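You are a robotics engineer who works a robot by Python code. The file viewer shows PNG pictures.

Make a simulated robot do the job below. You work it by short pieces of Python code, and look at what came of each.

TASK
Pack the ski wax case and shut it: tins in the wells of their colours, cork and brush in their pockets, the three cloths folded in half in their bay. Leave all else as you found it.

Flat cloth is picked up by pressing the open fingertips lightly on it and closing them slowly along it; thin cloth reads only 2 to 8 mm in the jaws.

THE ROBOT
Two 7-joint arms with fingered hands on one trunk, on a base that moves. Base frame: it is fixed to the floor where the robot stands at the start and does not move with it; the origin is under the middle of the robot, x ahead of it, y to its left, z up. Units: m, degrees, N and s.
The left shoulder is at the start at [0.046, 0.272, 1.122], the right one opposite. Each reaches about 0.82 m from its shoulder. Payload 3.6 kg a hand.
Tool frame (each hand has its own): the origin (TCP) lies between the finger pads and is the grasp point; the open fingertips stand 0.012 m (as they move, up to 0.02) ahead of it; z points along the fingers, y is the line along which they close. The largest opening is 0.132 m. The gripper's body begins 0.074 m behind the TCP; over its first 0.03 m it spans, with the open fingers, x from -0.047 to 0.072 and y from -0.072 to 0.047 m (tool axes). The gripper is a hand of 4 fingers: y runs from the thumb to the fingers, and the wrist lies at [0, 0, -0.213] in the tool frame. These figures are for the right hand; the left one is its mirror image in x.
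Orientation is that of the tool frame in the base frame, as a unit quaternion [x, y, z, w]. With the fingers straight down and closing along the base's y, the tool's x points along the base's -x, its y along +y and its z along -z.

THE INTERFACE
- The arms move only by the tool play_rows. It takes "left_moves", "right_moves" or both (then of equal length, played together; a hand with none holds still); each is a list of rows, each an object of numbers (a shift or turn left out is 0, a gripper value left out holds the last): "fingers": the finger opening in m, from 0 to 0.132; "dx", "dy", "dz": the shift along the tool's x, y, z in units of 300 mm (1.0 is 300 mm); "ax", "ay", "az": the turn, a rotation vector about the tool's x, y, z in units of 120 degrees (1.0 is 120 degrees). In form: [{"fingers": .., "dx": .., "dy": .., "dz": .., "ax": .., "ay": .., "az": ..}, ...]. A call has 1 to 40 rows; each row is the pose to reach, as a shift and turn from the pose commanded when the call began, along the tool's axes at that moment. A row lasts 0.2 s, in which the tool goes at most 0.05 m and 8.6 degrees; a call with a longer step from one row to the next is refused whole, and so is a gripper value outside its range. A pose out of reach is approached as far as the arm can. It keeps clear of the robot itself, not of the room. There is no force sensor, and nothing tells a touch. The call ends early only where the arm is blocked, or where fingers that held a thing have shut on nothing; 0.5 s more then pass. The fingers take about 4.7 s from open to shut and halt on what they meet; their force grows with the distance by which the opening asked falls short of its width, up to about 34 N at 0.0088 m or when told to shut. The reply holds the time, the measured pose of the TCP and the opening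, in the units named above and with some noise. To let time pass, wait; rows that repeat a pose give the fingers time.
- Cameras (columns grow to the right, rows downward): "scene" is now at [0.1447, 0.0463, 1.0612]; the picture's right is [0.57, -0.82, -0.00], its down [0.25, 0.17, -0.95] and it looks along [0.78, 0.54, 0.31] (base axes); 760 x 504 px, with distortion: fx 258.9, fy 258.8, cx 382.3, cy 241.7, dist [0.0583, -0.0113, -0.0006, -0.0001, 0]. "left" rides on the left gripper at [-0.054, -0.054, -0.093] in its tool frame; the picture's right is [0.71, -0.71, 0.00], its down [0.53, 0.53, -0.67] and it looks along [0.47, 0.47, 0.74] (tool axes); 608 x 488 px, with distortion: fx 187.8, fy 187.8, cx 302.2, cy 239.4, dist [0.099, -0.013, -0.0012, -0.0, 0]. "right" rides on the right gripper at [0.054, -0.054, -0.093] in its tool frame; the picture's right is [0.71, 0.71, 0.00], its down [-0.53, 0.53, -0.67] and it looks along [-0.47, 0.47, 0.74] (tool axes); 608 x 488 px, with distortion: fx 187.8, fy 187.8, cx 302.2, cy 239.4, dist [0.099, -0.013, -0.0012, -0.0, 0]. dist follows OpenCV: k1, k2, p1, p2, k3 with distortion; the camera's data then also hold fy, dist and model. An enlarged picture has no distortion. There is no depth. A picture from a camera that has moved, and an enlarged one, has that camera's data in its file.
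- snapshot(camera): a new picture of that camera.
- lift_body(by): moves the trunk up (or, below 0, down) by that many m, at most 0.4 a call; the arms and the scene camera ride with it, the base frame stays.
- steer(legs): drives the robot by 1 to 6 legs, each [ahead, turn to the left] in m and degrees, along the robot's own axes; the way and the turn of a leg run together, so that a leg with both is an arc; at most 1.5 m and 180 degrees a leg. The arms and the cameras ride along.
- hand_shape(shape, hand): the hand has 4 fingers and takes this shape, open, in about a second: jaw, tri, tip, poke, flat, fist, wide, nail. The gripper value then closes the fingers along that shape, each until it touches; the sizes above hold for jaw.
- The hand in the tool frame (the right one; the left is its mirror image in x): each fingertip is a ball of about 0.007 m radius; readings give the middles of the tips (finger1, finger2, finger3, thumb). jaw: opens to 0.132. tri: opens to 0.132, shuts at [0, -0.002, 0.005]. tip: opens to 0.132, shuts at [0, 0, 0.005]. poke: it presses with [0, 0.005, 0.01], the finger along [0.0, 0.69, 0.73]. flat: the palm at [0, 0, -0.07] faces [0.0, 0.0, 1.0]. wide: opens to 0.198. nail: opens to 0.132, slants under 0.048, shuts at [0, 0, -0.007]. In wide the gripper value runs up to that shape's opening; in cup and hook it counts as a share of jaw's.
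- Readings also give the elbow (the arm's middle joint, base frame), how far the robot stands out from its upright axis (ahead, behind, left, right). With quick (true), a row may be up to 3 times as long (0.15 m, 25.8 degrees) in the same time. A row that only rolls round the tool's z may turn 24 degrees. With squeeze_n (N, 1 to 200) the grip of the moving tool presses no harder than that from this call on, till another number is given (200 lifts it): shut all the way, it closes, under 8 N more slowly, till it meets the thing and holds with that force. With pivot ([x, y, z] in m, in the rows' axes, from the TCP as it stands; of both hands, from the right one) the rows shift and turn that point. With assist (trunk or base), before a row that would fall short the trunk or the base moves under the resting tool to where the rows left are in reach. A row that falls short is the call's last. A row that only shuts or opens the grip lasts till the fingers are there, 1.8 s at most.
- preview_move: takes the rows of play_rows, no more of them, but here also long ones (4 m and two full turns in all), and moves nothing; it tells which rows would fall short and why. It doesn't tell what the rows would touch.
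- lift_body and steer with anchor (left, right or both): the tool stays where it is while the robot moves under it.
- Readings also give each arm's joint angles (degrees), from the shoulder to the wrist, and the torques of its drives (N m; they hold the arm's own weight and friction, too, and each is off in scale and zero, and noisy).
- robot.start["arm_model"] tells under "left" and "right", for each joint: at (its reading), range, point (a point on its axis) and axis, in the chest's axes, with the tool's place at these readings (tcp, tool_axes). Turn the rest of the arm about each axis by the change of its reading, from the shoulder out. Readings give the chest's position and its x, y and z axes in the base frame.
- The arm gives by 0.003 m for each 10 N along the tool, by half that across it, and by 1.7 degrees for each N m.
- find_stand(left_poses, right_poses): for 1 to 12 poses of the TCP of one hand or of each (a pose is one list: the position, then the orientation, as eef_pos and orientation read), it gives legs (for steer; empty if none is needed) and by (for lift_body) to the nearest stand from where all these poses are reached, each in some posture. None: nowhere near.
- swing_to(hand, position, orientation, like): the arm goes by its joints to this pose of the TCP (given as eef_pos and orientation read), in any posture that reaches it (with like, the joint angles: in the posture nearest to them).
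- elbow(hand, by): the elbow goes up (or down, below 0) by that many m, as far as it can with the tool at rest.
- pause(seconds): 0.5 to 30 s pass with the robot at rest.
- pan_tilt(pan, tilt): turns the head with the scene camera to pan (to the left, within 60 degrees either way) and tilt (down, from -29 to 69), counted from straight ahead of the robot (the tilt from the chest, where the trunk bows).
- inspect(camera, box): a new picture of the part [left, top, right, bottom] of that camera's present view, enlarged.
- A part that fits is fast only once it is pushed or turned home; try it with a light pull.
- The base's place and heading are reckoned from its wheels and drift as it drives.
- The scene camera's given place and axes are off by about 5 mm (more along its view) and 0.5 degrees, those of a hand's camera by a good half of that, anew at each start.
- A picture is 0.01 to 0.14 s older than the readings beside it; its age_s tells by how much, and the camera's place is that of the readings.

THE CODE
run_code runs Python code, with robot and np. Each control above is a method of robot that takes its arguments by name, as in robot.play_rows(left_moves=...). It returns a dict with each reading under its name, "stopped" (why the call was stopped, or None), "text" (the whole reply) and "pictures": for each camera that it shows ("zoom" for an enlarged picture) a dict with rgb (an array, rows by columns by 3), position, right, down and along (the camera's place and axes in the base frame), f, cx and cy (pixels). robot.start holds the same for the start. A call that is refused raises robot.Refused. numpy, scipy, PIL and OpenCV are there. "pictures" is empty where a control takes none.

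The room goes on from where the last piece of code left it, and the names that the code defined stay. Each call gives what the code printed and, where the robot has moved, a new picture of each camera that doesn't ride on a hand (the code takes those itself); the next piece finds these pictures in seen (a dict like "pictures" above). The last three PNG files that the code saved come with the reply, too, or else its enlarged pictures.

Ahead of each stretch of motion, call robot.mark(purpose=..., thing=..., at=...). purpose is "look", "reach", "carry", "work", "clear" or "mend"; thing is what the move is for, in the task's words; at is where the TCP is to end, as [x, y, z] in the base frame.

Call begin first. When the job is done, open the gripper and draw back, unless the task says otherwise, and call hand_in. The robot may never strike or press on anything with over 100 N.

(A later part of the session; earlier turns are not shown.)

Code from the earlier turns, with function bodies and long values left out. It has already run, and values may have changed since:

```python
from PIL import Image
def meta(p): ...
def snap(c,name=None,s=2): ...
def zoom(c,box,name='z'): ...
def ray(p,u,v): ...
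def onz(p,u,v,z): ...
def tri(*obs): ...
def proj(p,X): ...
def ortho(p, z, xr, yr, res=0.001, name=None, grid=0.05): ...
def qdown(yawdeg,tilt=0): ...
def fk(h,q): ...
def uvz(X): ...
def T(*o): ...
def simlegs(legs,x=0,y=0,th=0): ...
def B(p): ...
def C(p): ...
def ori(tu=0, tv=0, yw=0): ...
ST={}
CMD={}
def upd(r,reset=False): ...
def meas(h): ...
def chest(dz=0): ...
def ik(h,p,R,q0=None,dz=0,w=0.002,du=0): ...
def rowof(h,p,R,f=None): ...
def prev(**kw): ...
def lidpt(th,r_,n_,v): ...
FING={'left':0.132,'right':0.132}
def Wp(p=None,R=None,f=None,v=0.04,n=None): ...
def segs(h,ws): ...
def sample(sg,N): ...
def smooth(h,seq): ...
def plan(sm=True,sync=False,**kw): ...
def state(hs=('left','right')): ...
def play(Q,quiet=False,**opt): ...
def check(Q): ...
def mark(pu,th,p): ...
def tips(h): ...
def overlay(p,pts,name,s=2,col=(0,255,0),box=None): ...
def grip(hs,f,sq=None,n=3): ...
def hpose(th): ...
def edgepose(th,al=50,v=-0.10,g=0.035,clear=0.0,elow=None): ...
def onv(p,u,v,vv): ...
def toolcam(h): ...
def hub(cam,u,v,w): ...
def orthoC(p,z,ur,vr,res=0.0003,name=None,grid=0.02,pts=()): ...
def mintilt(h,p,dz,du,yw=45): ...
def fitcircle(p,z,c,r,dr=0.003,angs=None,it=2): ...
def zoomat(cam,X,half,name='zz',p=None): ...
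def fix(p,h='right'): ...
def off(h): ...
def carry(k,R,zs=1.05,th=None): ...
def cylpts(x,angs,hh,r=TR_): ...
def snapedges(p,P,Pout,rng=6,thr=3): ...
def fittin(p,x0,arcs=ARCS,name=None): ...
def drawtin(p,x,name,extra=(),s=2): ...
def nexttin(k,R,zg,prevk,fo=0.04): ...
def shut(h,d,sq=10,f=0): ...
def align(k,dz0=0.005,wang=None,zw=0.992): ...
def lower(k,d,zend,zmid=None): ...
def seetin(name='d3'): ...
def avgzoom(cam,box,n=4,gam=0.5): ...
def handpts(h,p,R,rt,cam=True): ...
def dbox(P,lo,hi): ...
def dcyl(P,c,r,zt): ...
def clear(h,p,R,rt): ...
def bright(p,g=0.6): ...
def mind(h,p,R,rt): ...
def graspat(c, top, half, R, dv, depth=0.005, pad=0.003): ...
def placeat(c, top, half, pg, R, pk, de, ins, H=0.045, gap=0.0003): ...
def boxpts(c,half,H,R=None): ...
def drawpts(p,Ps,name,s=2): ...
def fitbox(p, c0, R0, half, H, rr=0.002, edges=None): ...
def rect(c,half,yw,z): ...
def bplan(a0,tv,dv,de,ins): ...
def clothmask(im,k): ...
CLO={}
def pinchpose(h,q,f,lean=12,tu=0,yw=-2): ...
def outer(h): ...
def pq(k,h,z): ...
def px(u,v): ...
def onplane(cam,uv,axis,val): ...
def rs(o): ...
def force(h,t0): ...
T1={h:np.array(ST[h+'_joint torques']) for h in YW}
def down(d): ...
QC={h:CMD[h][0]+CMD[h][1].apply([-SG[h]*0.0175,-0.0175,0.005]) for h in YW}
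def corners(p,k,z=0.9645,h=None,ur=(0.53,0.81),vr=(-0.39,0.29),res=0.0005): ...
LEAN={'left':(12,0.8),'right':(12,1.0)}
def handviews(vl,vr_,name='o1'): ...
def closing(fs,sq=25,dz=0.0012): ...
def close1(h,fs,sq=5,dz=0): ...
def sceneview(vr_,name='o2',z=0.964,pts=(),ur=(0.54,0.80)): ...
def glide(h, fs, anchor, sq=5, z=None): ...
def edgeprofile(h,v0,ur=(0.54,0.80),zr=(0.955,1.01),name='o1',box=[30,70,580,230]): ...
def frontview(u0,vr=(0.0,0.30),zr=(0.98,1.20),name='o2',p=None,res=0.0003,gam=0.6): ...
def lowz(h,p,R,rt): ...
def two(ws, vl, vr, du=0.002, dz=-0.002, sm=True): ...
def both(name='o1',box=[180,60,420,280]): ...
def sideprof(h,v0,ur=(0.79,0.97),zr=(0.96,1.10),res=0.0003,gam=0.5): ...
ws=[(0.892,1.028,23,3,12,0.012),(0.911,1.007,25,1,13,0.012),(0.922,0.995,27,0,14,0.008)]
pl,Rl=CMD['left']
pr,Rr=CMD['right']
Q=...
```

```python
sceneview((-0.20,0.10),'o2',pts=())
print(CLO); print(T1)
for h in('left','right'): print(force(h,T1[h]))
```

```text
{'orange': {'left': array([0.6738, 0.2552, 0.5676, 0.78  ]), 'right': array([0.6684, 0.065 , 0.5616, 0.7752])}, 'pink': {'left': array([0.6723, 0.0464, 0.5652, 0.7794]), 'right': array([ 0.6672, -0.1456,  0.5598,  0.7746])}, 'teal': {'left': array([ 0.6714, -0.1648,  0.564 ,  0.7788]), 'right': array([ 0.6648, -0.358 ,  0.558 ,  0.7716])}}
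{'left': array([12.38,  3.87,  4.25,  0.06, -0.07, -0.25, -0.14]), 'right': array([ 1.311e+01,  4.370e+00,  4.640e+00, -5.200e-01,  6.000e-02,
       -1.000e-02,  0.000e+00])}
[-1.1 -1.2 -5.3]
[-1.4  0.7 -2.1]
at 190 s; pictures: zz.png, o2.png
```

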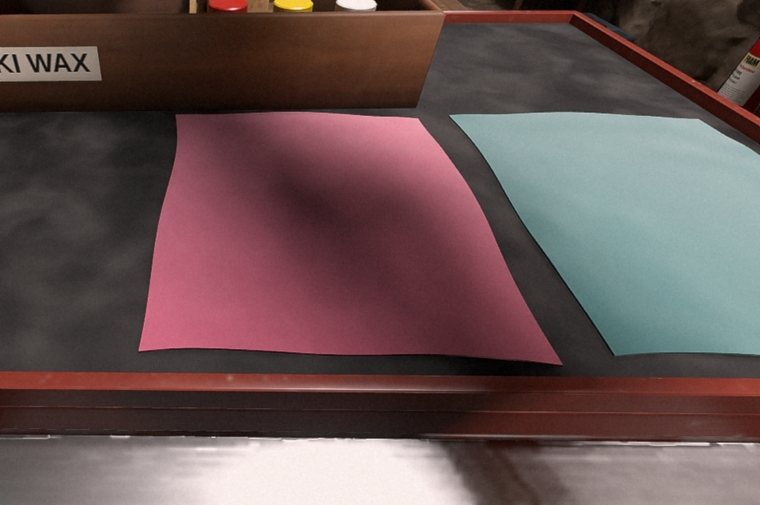

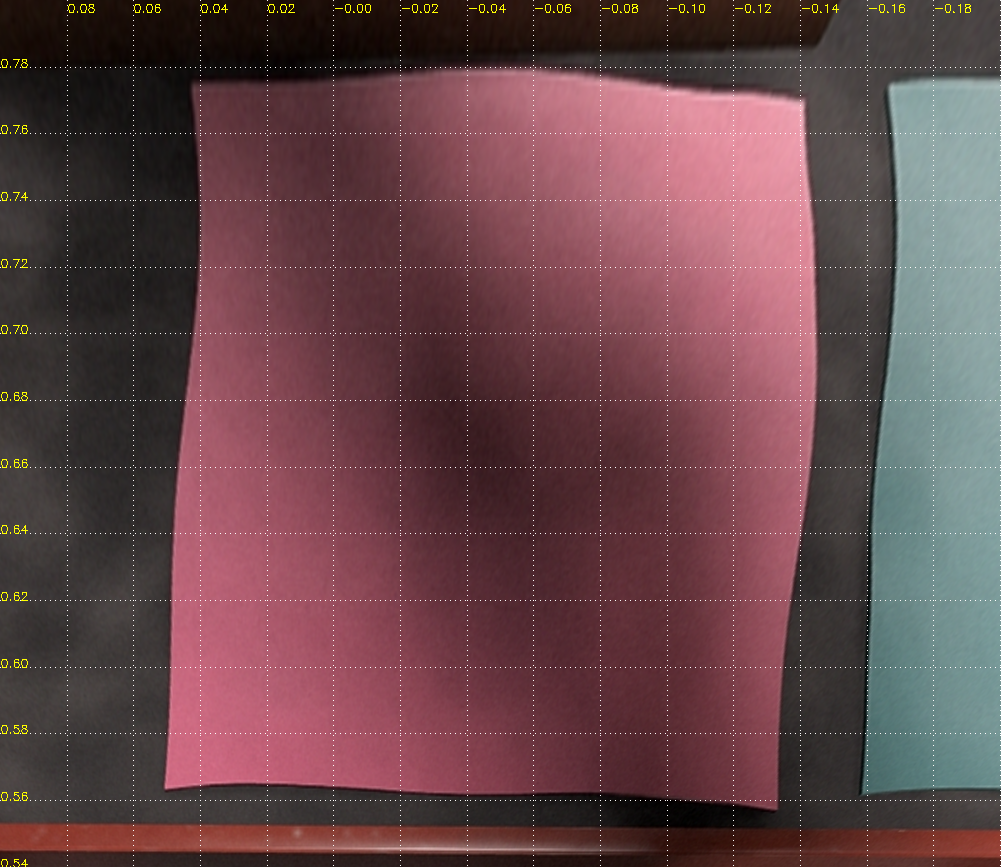

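```python
QC['right']=np.array([0.662,-0.106,0.978]);LEAN['right']=(3.5,-1)
pr,Rr=pinchpose('right',QC['right'],0.104,*LEAN['right'])
LEAN['left']=(6,0);pl,Rl=pinchpose('left',[0.666,0.10,1.02],0.07,*LEAN['left'])
Q=plan(left=[Wp([0.74,0.12,1.085],ori(6,-6,134),0.06,v=0.03),Wp(pl,Rl,0.07,v=0.02)],right=[Wp([0.73,-0.03,1.085],ori(6,6,44),0.075,v=0.03),Wp(pr+[0.005,0,0.035],Rr,0.10,v=0.02),Wp(pr,Rr,0.104,v=0.012)])
print([ (i,clear('right',q[0],q[1],q[2]/2+0.007)) for i,q in enumerate(Q['right'])if clear('right',q[0],q[1],q[2]/2+0.007)],[ (i,clear('left',q[0],q[1],q[2]/2+0.007)) for i,q in enumerate(Q['left'])if clear('left',q[0],q[1],q[2]/2+0.007)])
if check(Q):
    mark('reach','pink cloth',pr);r=play(Q)
    T1['right']=np.array(ST['right_joint torques'])
    print(np.round(tips('right'),4).tolist())
    Rn=robot.snapshot(camera='right')['pictures']['right'];orthoC(bright(fix(Rn),0.8),0.9645,(0.54,0.80),(-0.19,0.03),0.0003,'o1',0.02,[t[:2] for t in tips('right')]);
```

```text
[] []
preview(17): every row is in reach
left at [0.6649 0.0712 1.0278] err mm [-0.   0.2 -0.3] deg 0.4 open 0.0686 q [97.4, 36.0, -95.6, 106.7, -83.4, 62.0, 129.8]
right at [ 0.663  -0.0641  0.986 ] err mm [-0.6  0.6  0.5] deg 0.2 open 0.1034 q [91.3, 39.0, -97.4, 108.4, -88.8, 62.5, 132.8]
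[[0.6194, -0.103, 0.9786], [0.6235, -0.0215, 0.9832], [0.7048, -0.0243, 0.9817], [0.702, -0.1063, 0.9778]]
at 193 s; pictures: scene, o1.png
```

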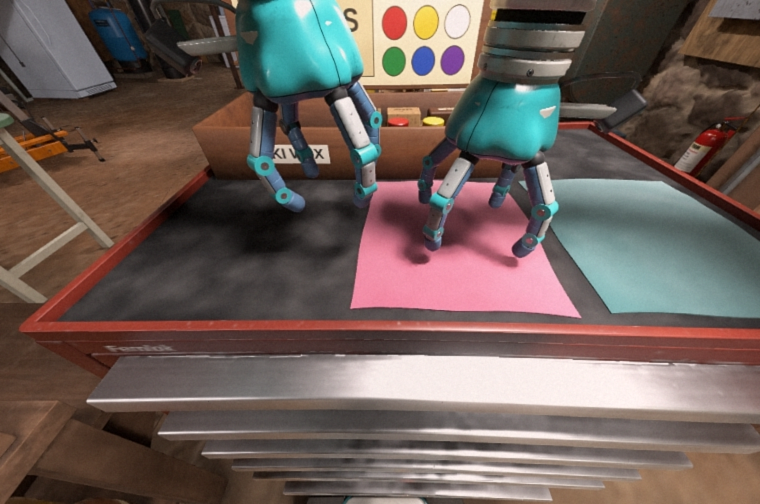

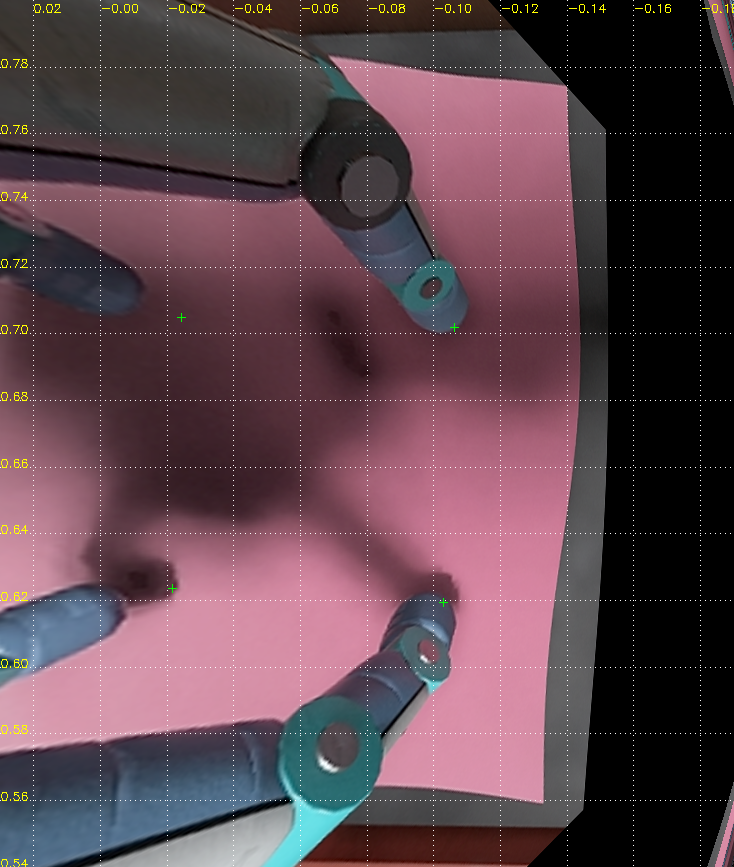

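```python
LEAN['right']=(3.5,-1.5);QC['right']=np.array([0.662,-0.106,0.978])
mark('reach','pink cloth',pinchpose('right',[0.662,-0.106,0.968],0.104,*LEAN['right'])[0])
close1('right',[0.104]*3,sq=5,dz=0.0098)
```

```text
right at [ 0.664  -0.0643  0.9773] err mm [0.3 0.4 1.6] deg 0.2 open 0.1034 q [90.2, 38.4, -97.7, 107.2, -89.0, 62.2, 132.2]
[[0.6203, -0.1032, 0.9703], [0.6245, -0.0217, 0.9748], [0.7057, -0.0245, 0.9727], [0.703, -0.1065, 0.9688]] [1.4 0.2 0.8] [[0.0586, 0.0008, 0.0059], [0.0, 0.0578, 0.0062], [-0.0576, 0.0004, 0.0058], [0.0003, -0.0579, 0.0048]]
at 194 s; pictures: scene
```

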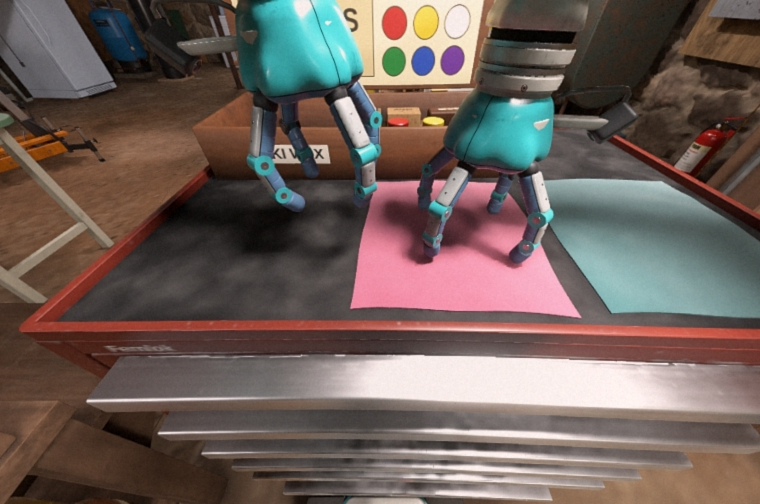

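```python
LEAN['right']=(3.5,-0.5)
mark('reach','pink cloth',pinchpose('right',[0.662,-0.106,0.967],0.004,*LEAN['right'])[0])
QC['right'][2]-=0.0012
close1('right',[0.104,0.104]+list(np.linspace(0.1,0.064,10)),sq=9)
edgeprofile('right',-0.14,name='o2')
sceneview((-0.20,0.10),'o3');
```

```text
right at [ 0.6634 -0.078   0.975 ] err mm [0.4 0.8 1.3] deg 0.2 open 0.0533 q [89.9, 40.8, -98.5, 109.6, -91.1, 61.5, 132.7]
[[0.6403, -0.0986, 0.9686], [0.6423, -0.0548, 0.9722], [0.6862, -0.057, 0.9719], [0.6859, -0.1015, 0.969]] [ 1.7  2.7 -1.5] [[0.0311, 0.0003, 0.0054], [-0.0002, 0.0311, 0.0044], [-0.0309, -0.0004, 0.0041], [-0.0003, -0.0328, 0.0043]]
at 197 s; pictures: scene, o2.png, zz.png, o3.png
```

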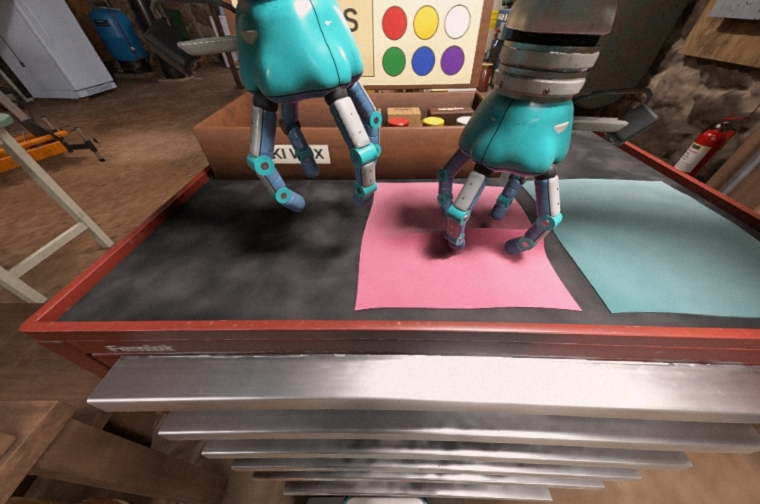

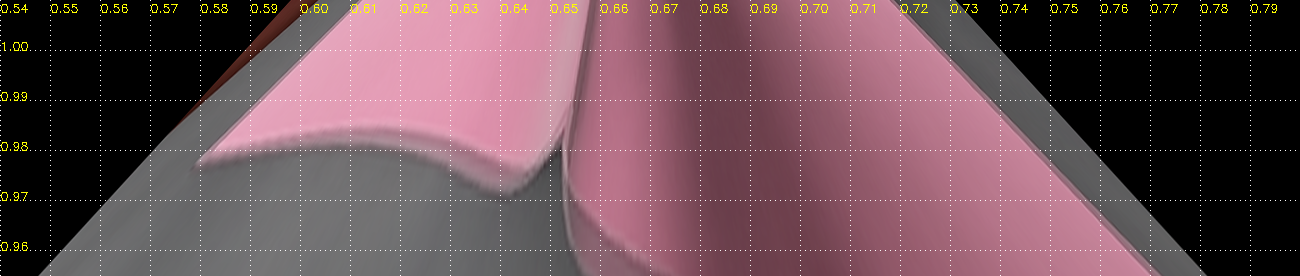

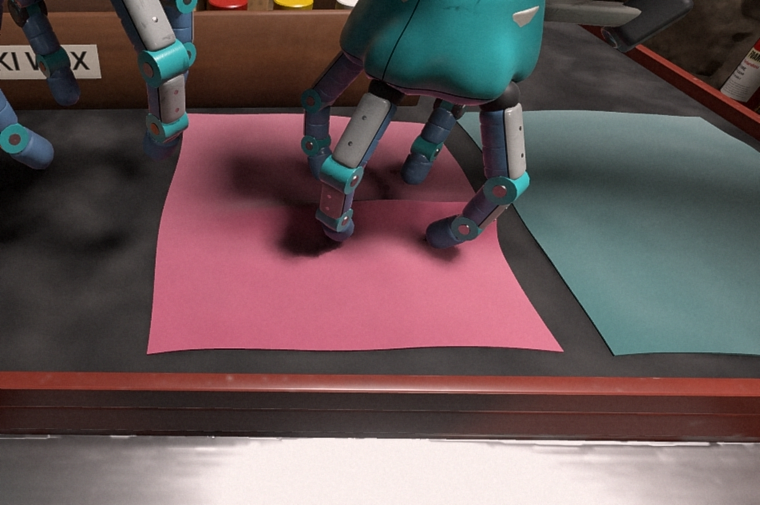

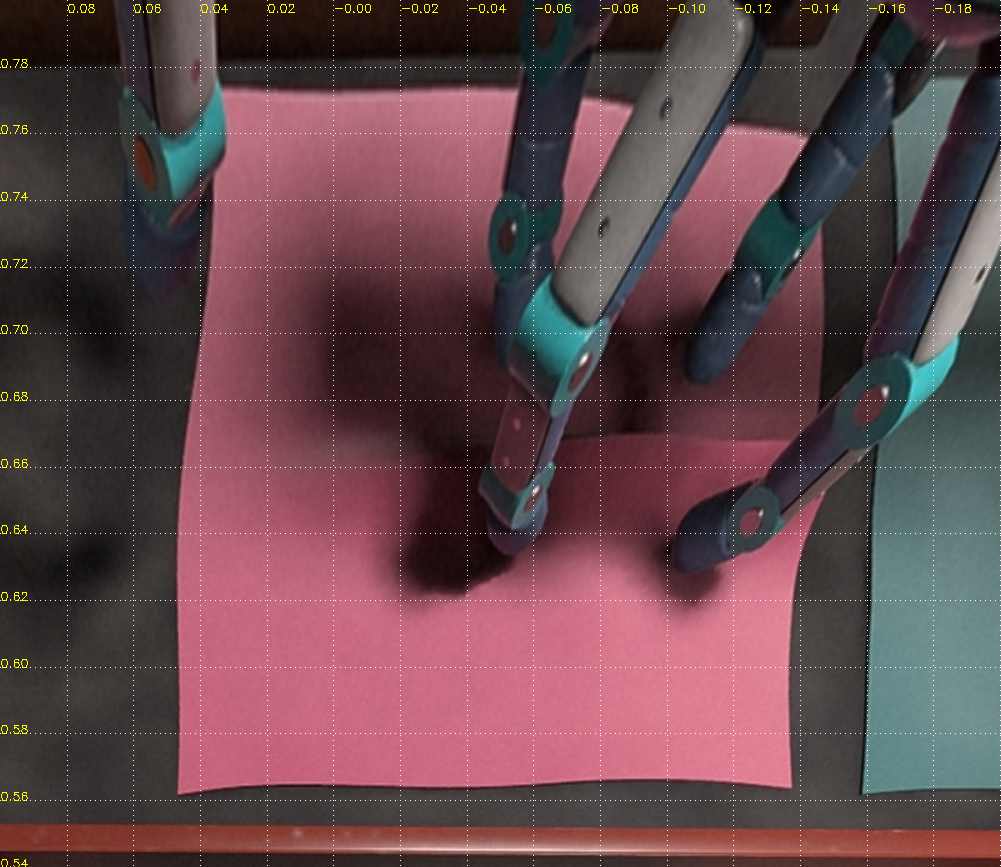

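```python
FING['right']=0.0533
def closeto(h,q1,f0,f1,n,sq=9):
    q0=QC[h].copy();q1=np.array(q1,float);seq=[]
    for i in range(1,n+1):
        f=f0+(f1-f0)*i/n;seq.append((*pinchpose(h,q0+(q1-q0)*i/n,max(f,0.004),*LEAN[h]),f))
    QC[h]=q1;r=play({h:seq},squeeze_n=sq);print(np.round(tips(h),4).tolist(),force(h,T1[h]),ST[h+'_opening']);return r
r=closeto('right',[0.659,-0.106,0.9672],0.0533,0.0,11)
edgeprofile('right',-0.14,name='o2')
sceneview((-0.20,0.10),'o3');
```

```text
right at [ 0.6597 -0.0995  0.9746] err mm [0.4 0.5 2. ] deg 0.1 open 0.0077 q [89.2, 44.5, -99.2, 112.5, -92.2, 60.9, 132.0]
[[0.6522, -0.1059, 0.9695], [0.6544, -0.0926, 0.9699], [0.6657, -0.0933, 0.9694], [0.665, -0.1047, 0.9699]] [2.9 1.8 1.6] 0.0077
at 200 s; pictures: scene, o2.png, zz.png, o3.png
```

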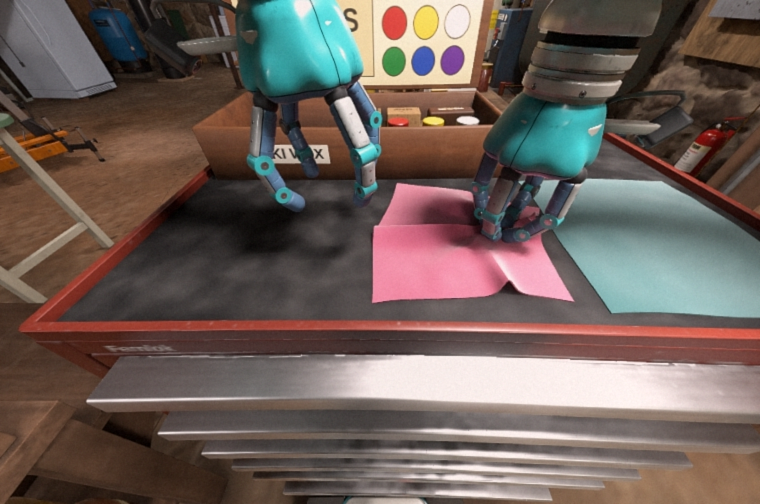

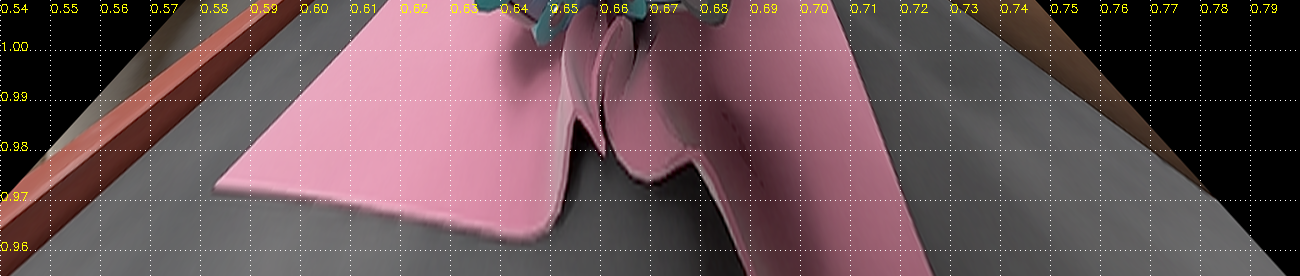

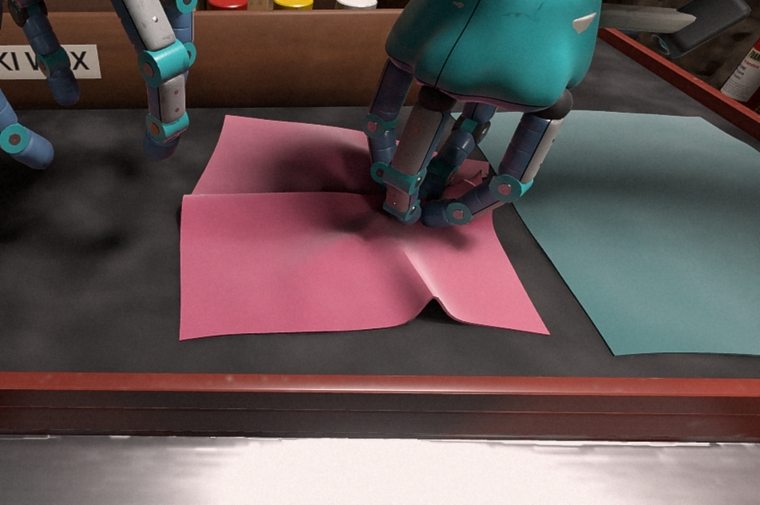

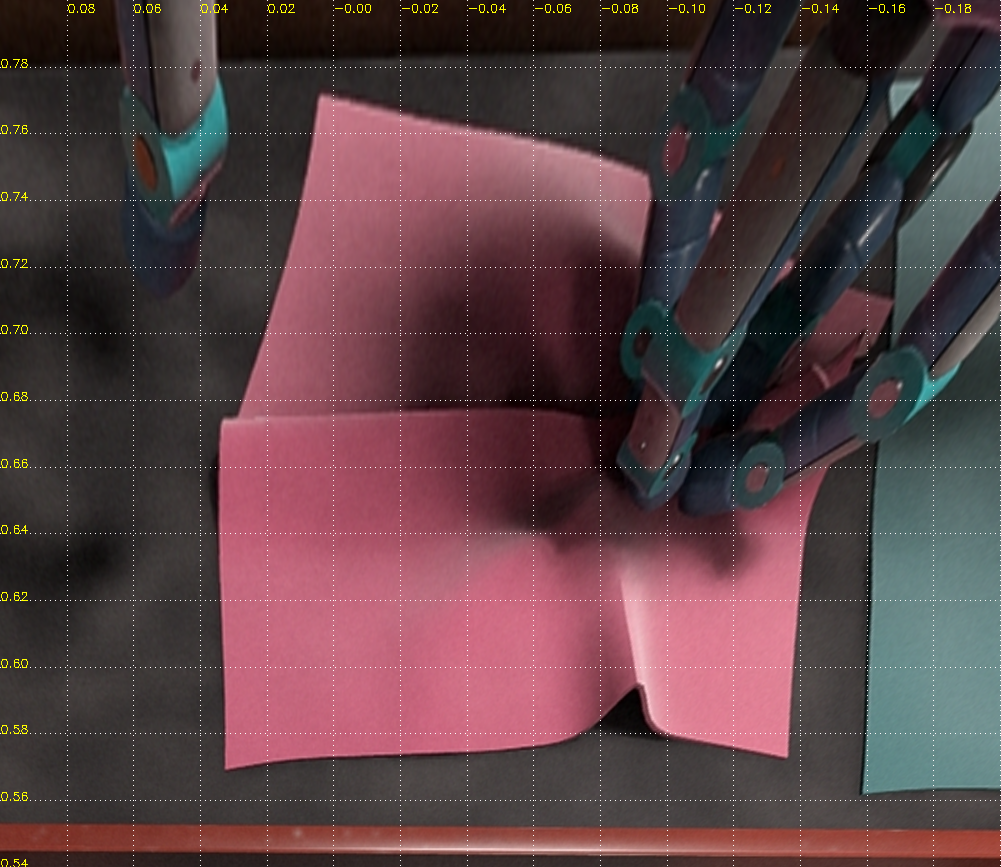

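```python
ra=avgzoom('right',[200,90,400,270],3,0.7);la=avgzoom('left',[150,130,450,400],2,0.7)
Image.fromarray(np.hstack([la['rgb'],ra['rgb']])).save('o1.png')
Rn=robot.snapshot(camera='right')['pictures']['right'];orthoC(bright(fix(Rn),0.8),0.9645,(0.54,0.80),(-0.19,0.06),0.0003,'o2',0.02,[t[:2] for t in tips('right')]);
print(ST['right_fingertips'])
```

```text
[[0.01, 0.0001, 0.0048], [-0.0006, 0.0084, 0.0052], [-0.0084, 0.0001, 0.0055], [-0.0002, -0.0077, 0.0043]]
at 200 s; pictures: zz.png, o1.png, o2.png
```

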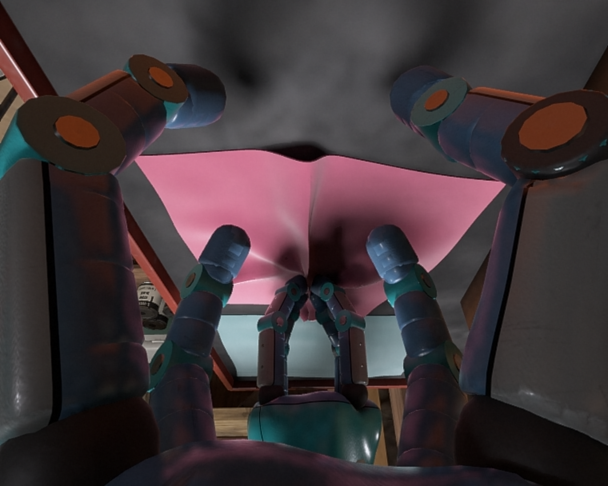

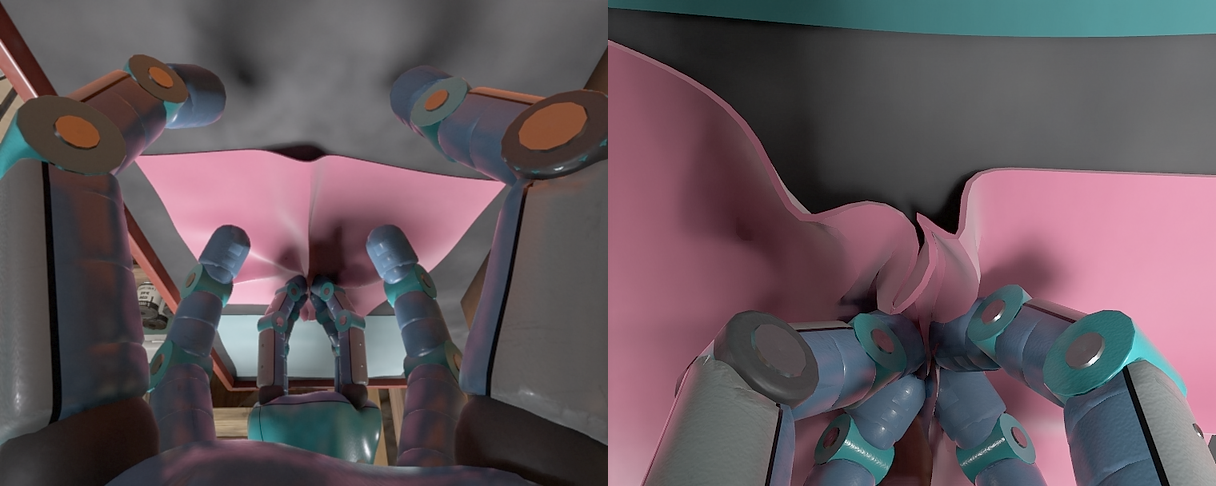

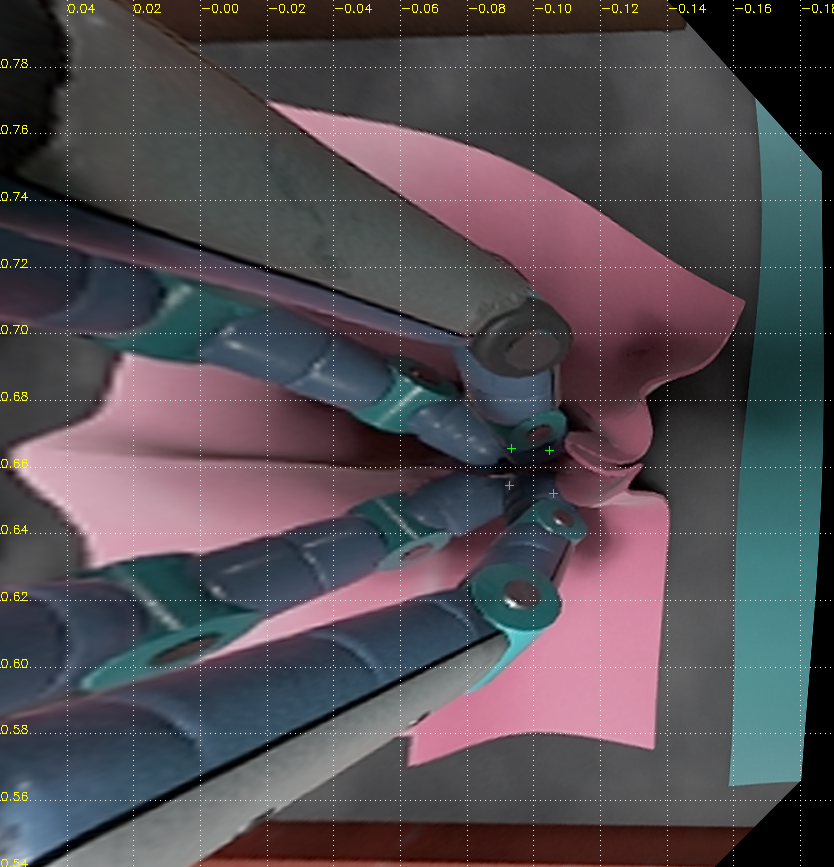

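```python
pr,Rr=CMD['right']
mark('carry','pink cloth',pr+[0,0,0.022])
r=play(plan(right=[Wp(pr+[0,0,0.022],Rr,v=0.008)]),squeeze_n=9);print(ST['right_fingertips'])
ra=avgzoom('right',[200,90,400,270],3,0.7);la=avgzoom('left',[150,130,450,400],2,0.7)
sceneview((-0.20,0.10),'o3');Image.fromarray(np.hstack([la['rgb'],ra['rgb']])).save('o1.png')
```

```text
right at [ 0.6596 -0.0999  0.9959] err mm [0.3 0.  1.3] deg 0.2 open 0.0074 q [91.1, 46.0, -97.6, 113.7, -89.6, 62.7, 131.4]
[[0.01, 0.0001, 0.0048], [-0.0006, 0.0084, 0.0052], [-0.0087, -0.0005, 0.0034], [-0.0002, -0.0077, 0.0043]]
at 202 s; pictures: scene, zz.png, o3.png, o1.png
```

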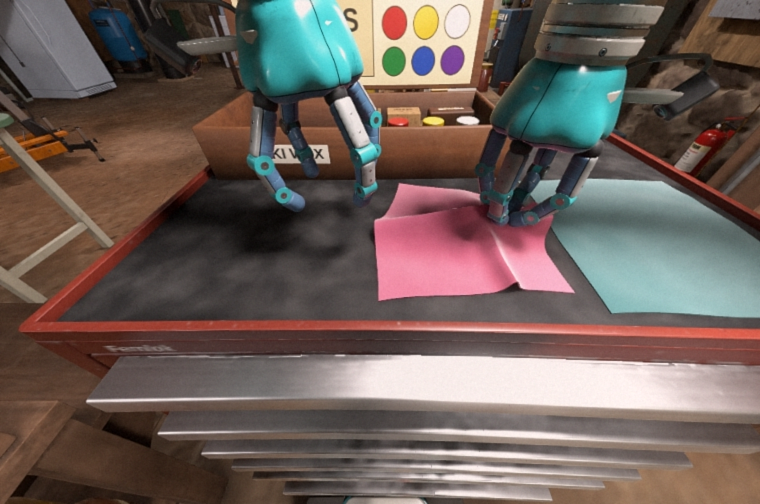

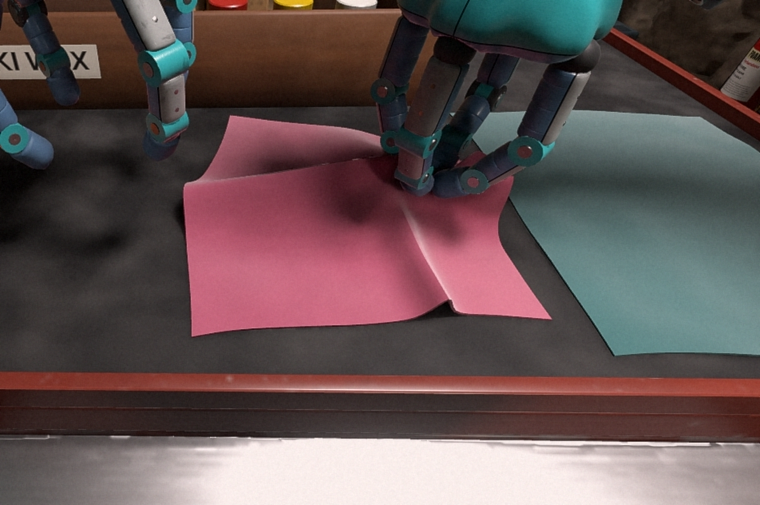

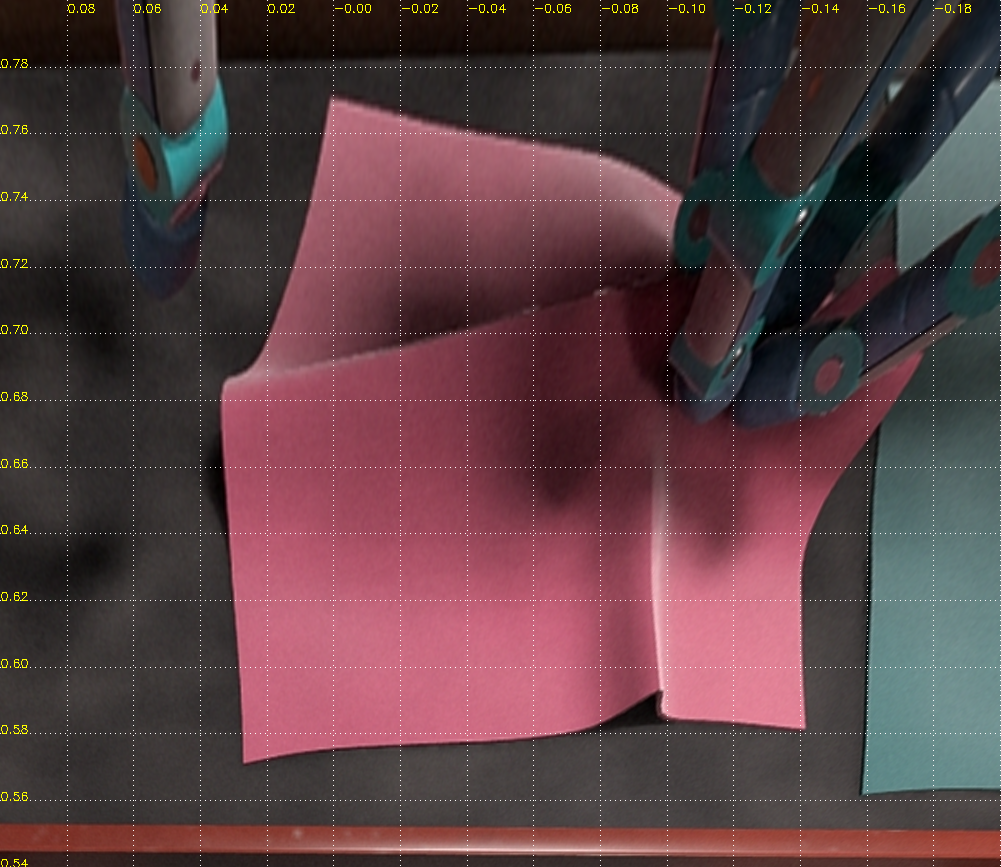

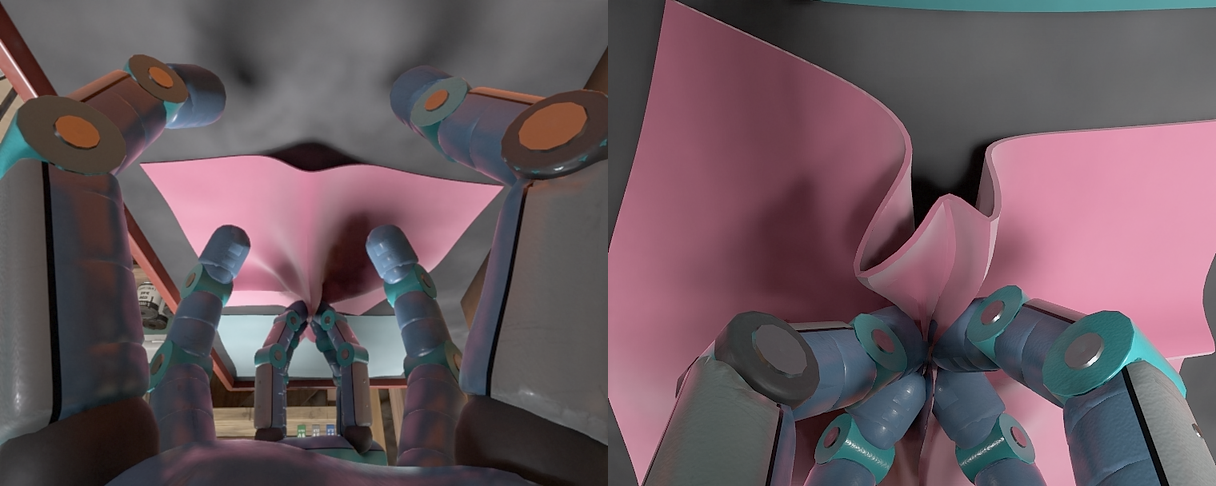

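```python
g=sideprof('left',0.042,(0.56,0.79),(0.95,1.01),res=0.0002,gam=0.8);Image.fromarray(g).save('o2.png')
Ln=robot.snapshot(camera='left')['pictures']['left'];orthoC(bright(fix(Ln,'left'),0.8),0.9645,(0.54,0.80),(-0.16,0.10),0.0003,'o1',0.02,[]);
def hh(pl,Rl,fl,pr,Rr,fr):
    A,ra_=handpts('left',np.array(pl),Rl,fl/2+0.007);Bq,rb_=handpts('right',np.array(pr),Rr,fr/2+0.007)
    return round(1000*(np.linalg.norm(A[:,None]-Bq[None],axis=2)-ra_[:,None]-rb_[None]).min(),1)
for f in (0.06,0.045,0.03,0.004):
    for ln in (6,10):
        pl,Rl=pinchpose('left',[0.666,0.014,0.972],f,ln,0);print(f,ln,np.round(pl,3),hh(pl,Rl,f,*CMD['right'],0.004),ik('left',pl,Rl))
```

```text
0.06 6 [ 0.665 -0.011  0.98 ] 3.1 (array([ 95.,  19., -97.,  91., -85.,  60., 132.]), np.float64(0.0), np.float64(0.0))
0.06 10 [ 0.665 -0.011  0.981] 9.8 (array([ 93.,  22., -96.,  94., -87.,  57., 132.]), np.float64(0.0), np.float64(0.0))
0.045 6 [ 0.665 -0.006  0.979] 8.4 (array([ 94.,  20., -97.,  92., -86.,  60., 132.]), np.float64(0.0), np.float64(0.0))
0.045 10 [ 0.665 -0.006  0.981] 16.0 (array([ 93.,  22., -96.,  95., -87.,  57., 132.]), np.float64(0.0), np.float64(0.0))
0.03 6 [ 0.665 -0.001  0.979] 13.7 (array([ 94.,  21., -97.,  93., -86.,  60., 132.]), np.float64(0.0), np.float64(0.0))
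0.03 10 [ 0.665 -0.     0.98 ] 21.3 (array([ 93.,  23., -96.,  96., -88.,  57., 132.]), np.float64(0.0), np.float64(0.0))
0.004 6 [0.666 0.008 0.978] 22.9 (array([ 94.,  22., -97.,  94., -86.,  60., 132.]), np.float64(0.0), np.float64(0.0))
0.004 10 [0.666 0.009 0.978] 30.5 (array([ 93.,  25., -97.,  97., -88.,  56., 132.]), np.float64(0.0), np.float64(0.0))
at 202 s; pictures: zz.png, o2.png, o1.png
```

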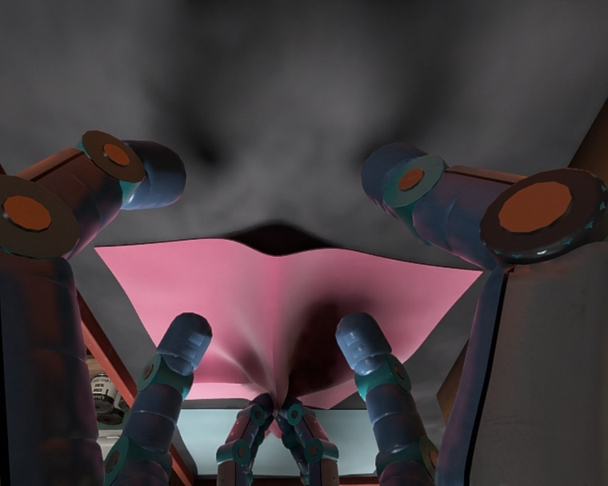

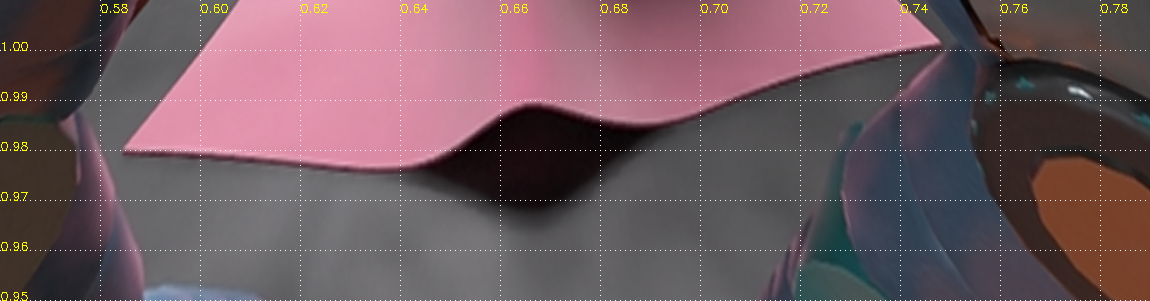

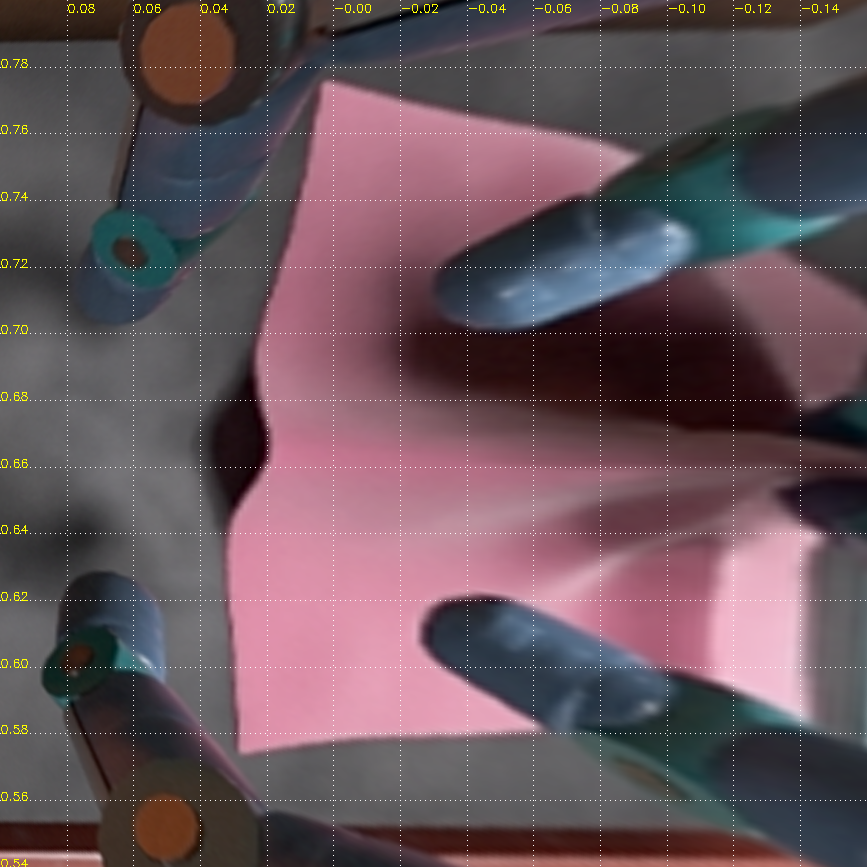

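```python
LEAN['left']=(10,0);QC['left']=np.array([0.666,0.009,0.9695])
pl,Rl=pinchpose('left',QC['left'],0.05,*LEAN['left'])
Q=plan(left=[Wp(pl+[0,0.012,0.03],Rl,0.052,v=0.022),Wp(pl,Rl,0.05,v=0.01)])
print([hh(q[0],q[1],q[2],*CMD['right'],0.004) for q in Q['left']])
if check(Q):
    mark('reach','pink cloth',pl);r=play(Q,squeeze_n=9);T1['left']=np.array(ST['left_joint torques']);print(np.round(tips('left'),4).tolist())
    if not r['stopped']:
        r=closeto('left',[0.666,0.009,0.9695],0.05,0.0,10)
    sceneview((-0.20,0.10),'o3');both();
```

```text
[np.float64(80.2), np.float64(67.8), np.float64(49.8), np.float64(33.0), np.float64(21.1), np.float64(15.3), np.float64(12.1), np.float64(10.2), np.float64(9.7)]
preview(9): every row is in reach
left at [ 0.6649 -0.013   0.9779] err mm [-0.3 -0.6 -0.5] deg 0.2 open 0.0514 q [93.0, 21.2, -95.7, 93.8, -87.4, 57.2, 132.4]
[[0.644, 0.0088, 0.9694], [0.6422, -0.0344, 0.9764], [0.6868, -0.0367, 0.9772], [0.6878, 0.0071, 0.9691]]
left at [0.6652 0.002  0.9761] err mm [-0.6 -1.6  0.6] deg 0.1 open 0.017 q [93.7, 23.7, -97.4, 96.4, -87.0, 55.5, 132.2]
[[0.6602, 0.0063, 0.9734], [0.6586, -0.0043, 0.9752], [0.6726, -0.0058, 0.9756], [0.6728, 0.0091, 0.9715]] [ 0.8 -5.1 -1.3] 0.017
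at 207 s; pictures: scene, o3.png, zz.png, o1.png
```

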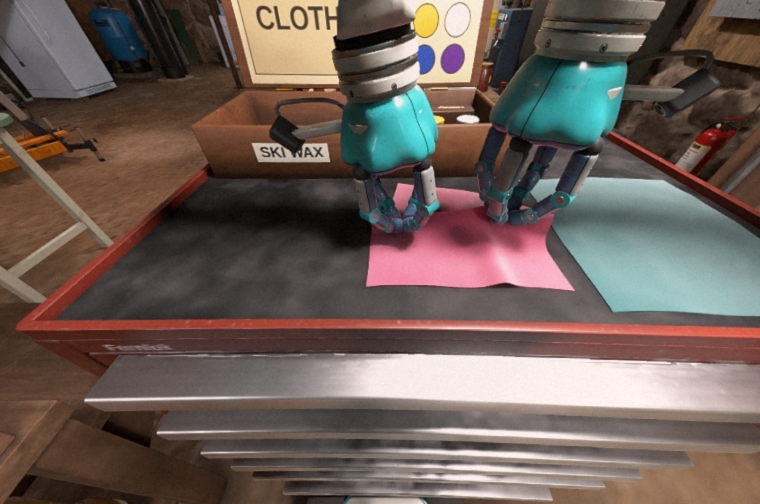

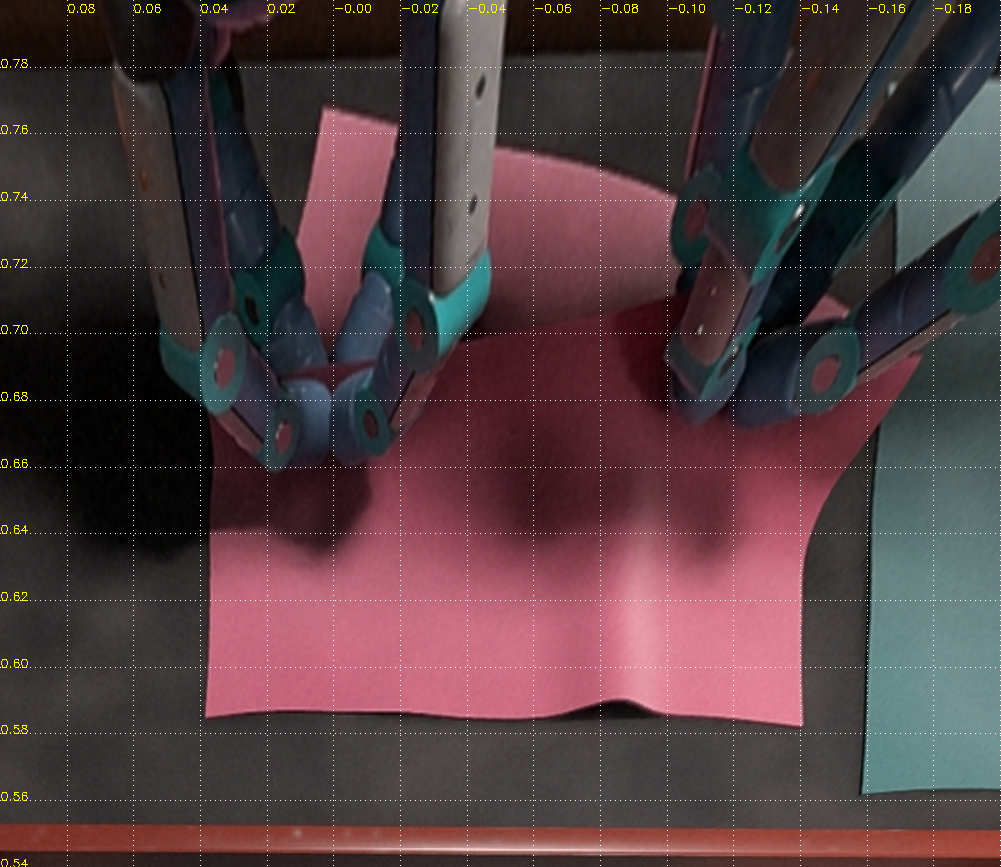

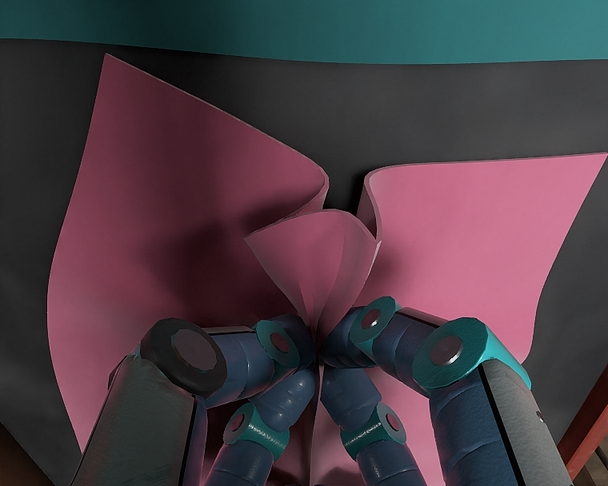

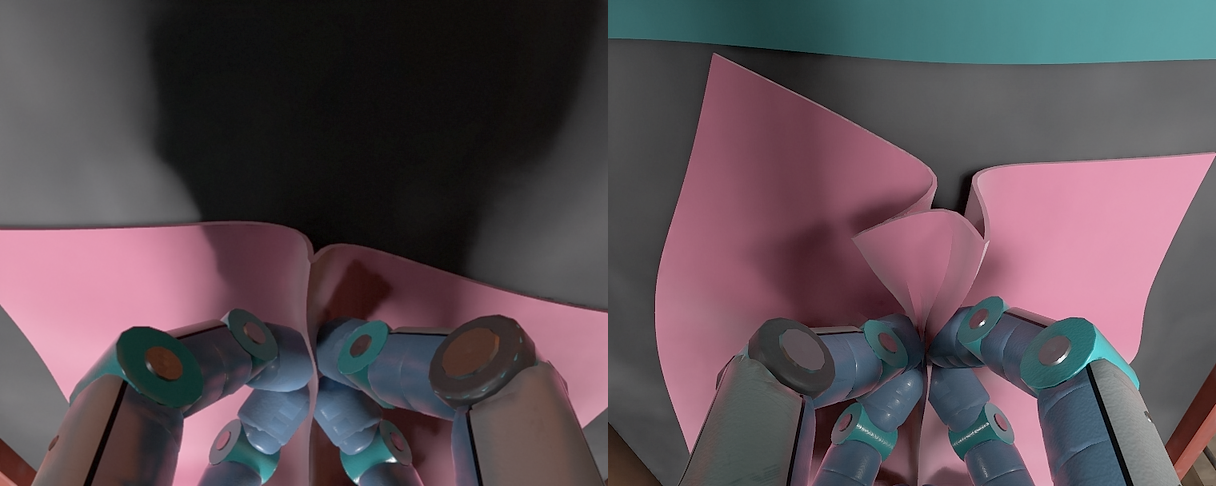

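```python
pl,Rl=CMD['left'];pr,Rr=CMD['right']
Q=plan(sync=True,left=[Wp([0.664,0.004,1.01],Rl,v=0.012),Wp([0.666,0.01,1.085],ori(0,-8,134),v=0.022),Wp([0.69,0.11,1.145],ori(5,-7,135),v=0.03),Wp([0.732,0.202,1.165],ori(10,-6,135),v=0.03)],
 right=[Wp([0.661,-0.101,1.014],Rr,v=0.012),Wp([0.663,-0.096,1.087],ori(0,4,44),v=0.022),Wp([0.688,0.004,1.147],ori(5,5,45),v=0.03),Wp([0.73,0.096,1.167],ori(10,6,45),v=0.03)])
if check(Q):
    mark('carry','pink cloth',[0.73,0.15,1.166]);r=play(Q,squeeze_n=9)
    frontview(0.727,zr=(1.02,1.18));both();
```

```text
preview(16): every row is in reach
left at [0.731  0.2019 1.1648] err mm [-1.  -0.1 -0.2] deg 0.2 open 0.0122 q [104.8, 62.7, -89.3, 110.6, -76.6, 71.3, 112.5]
right at [0.7301 0.0977 1.1675] err mm [0.1 1.7 0.5] deg 0.4 open 0.0074 q [111.7, 19.5, -84.9, 77.7, -75.2, 75.5, 125.0]
at 211 s; pictures: scene, o2.png, zz.png, o1.png
```

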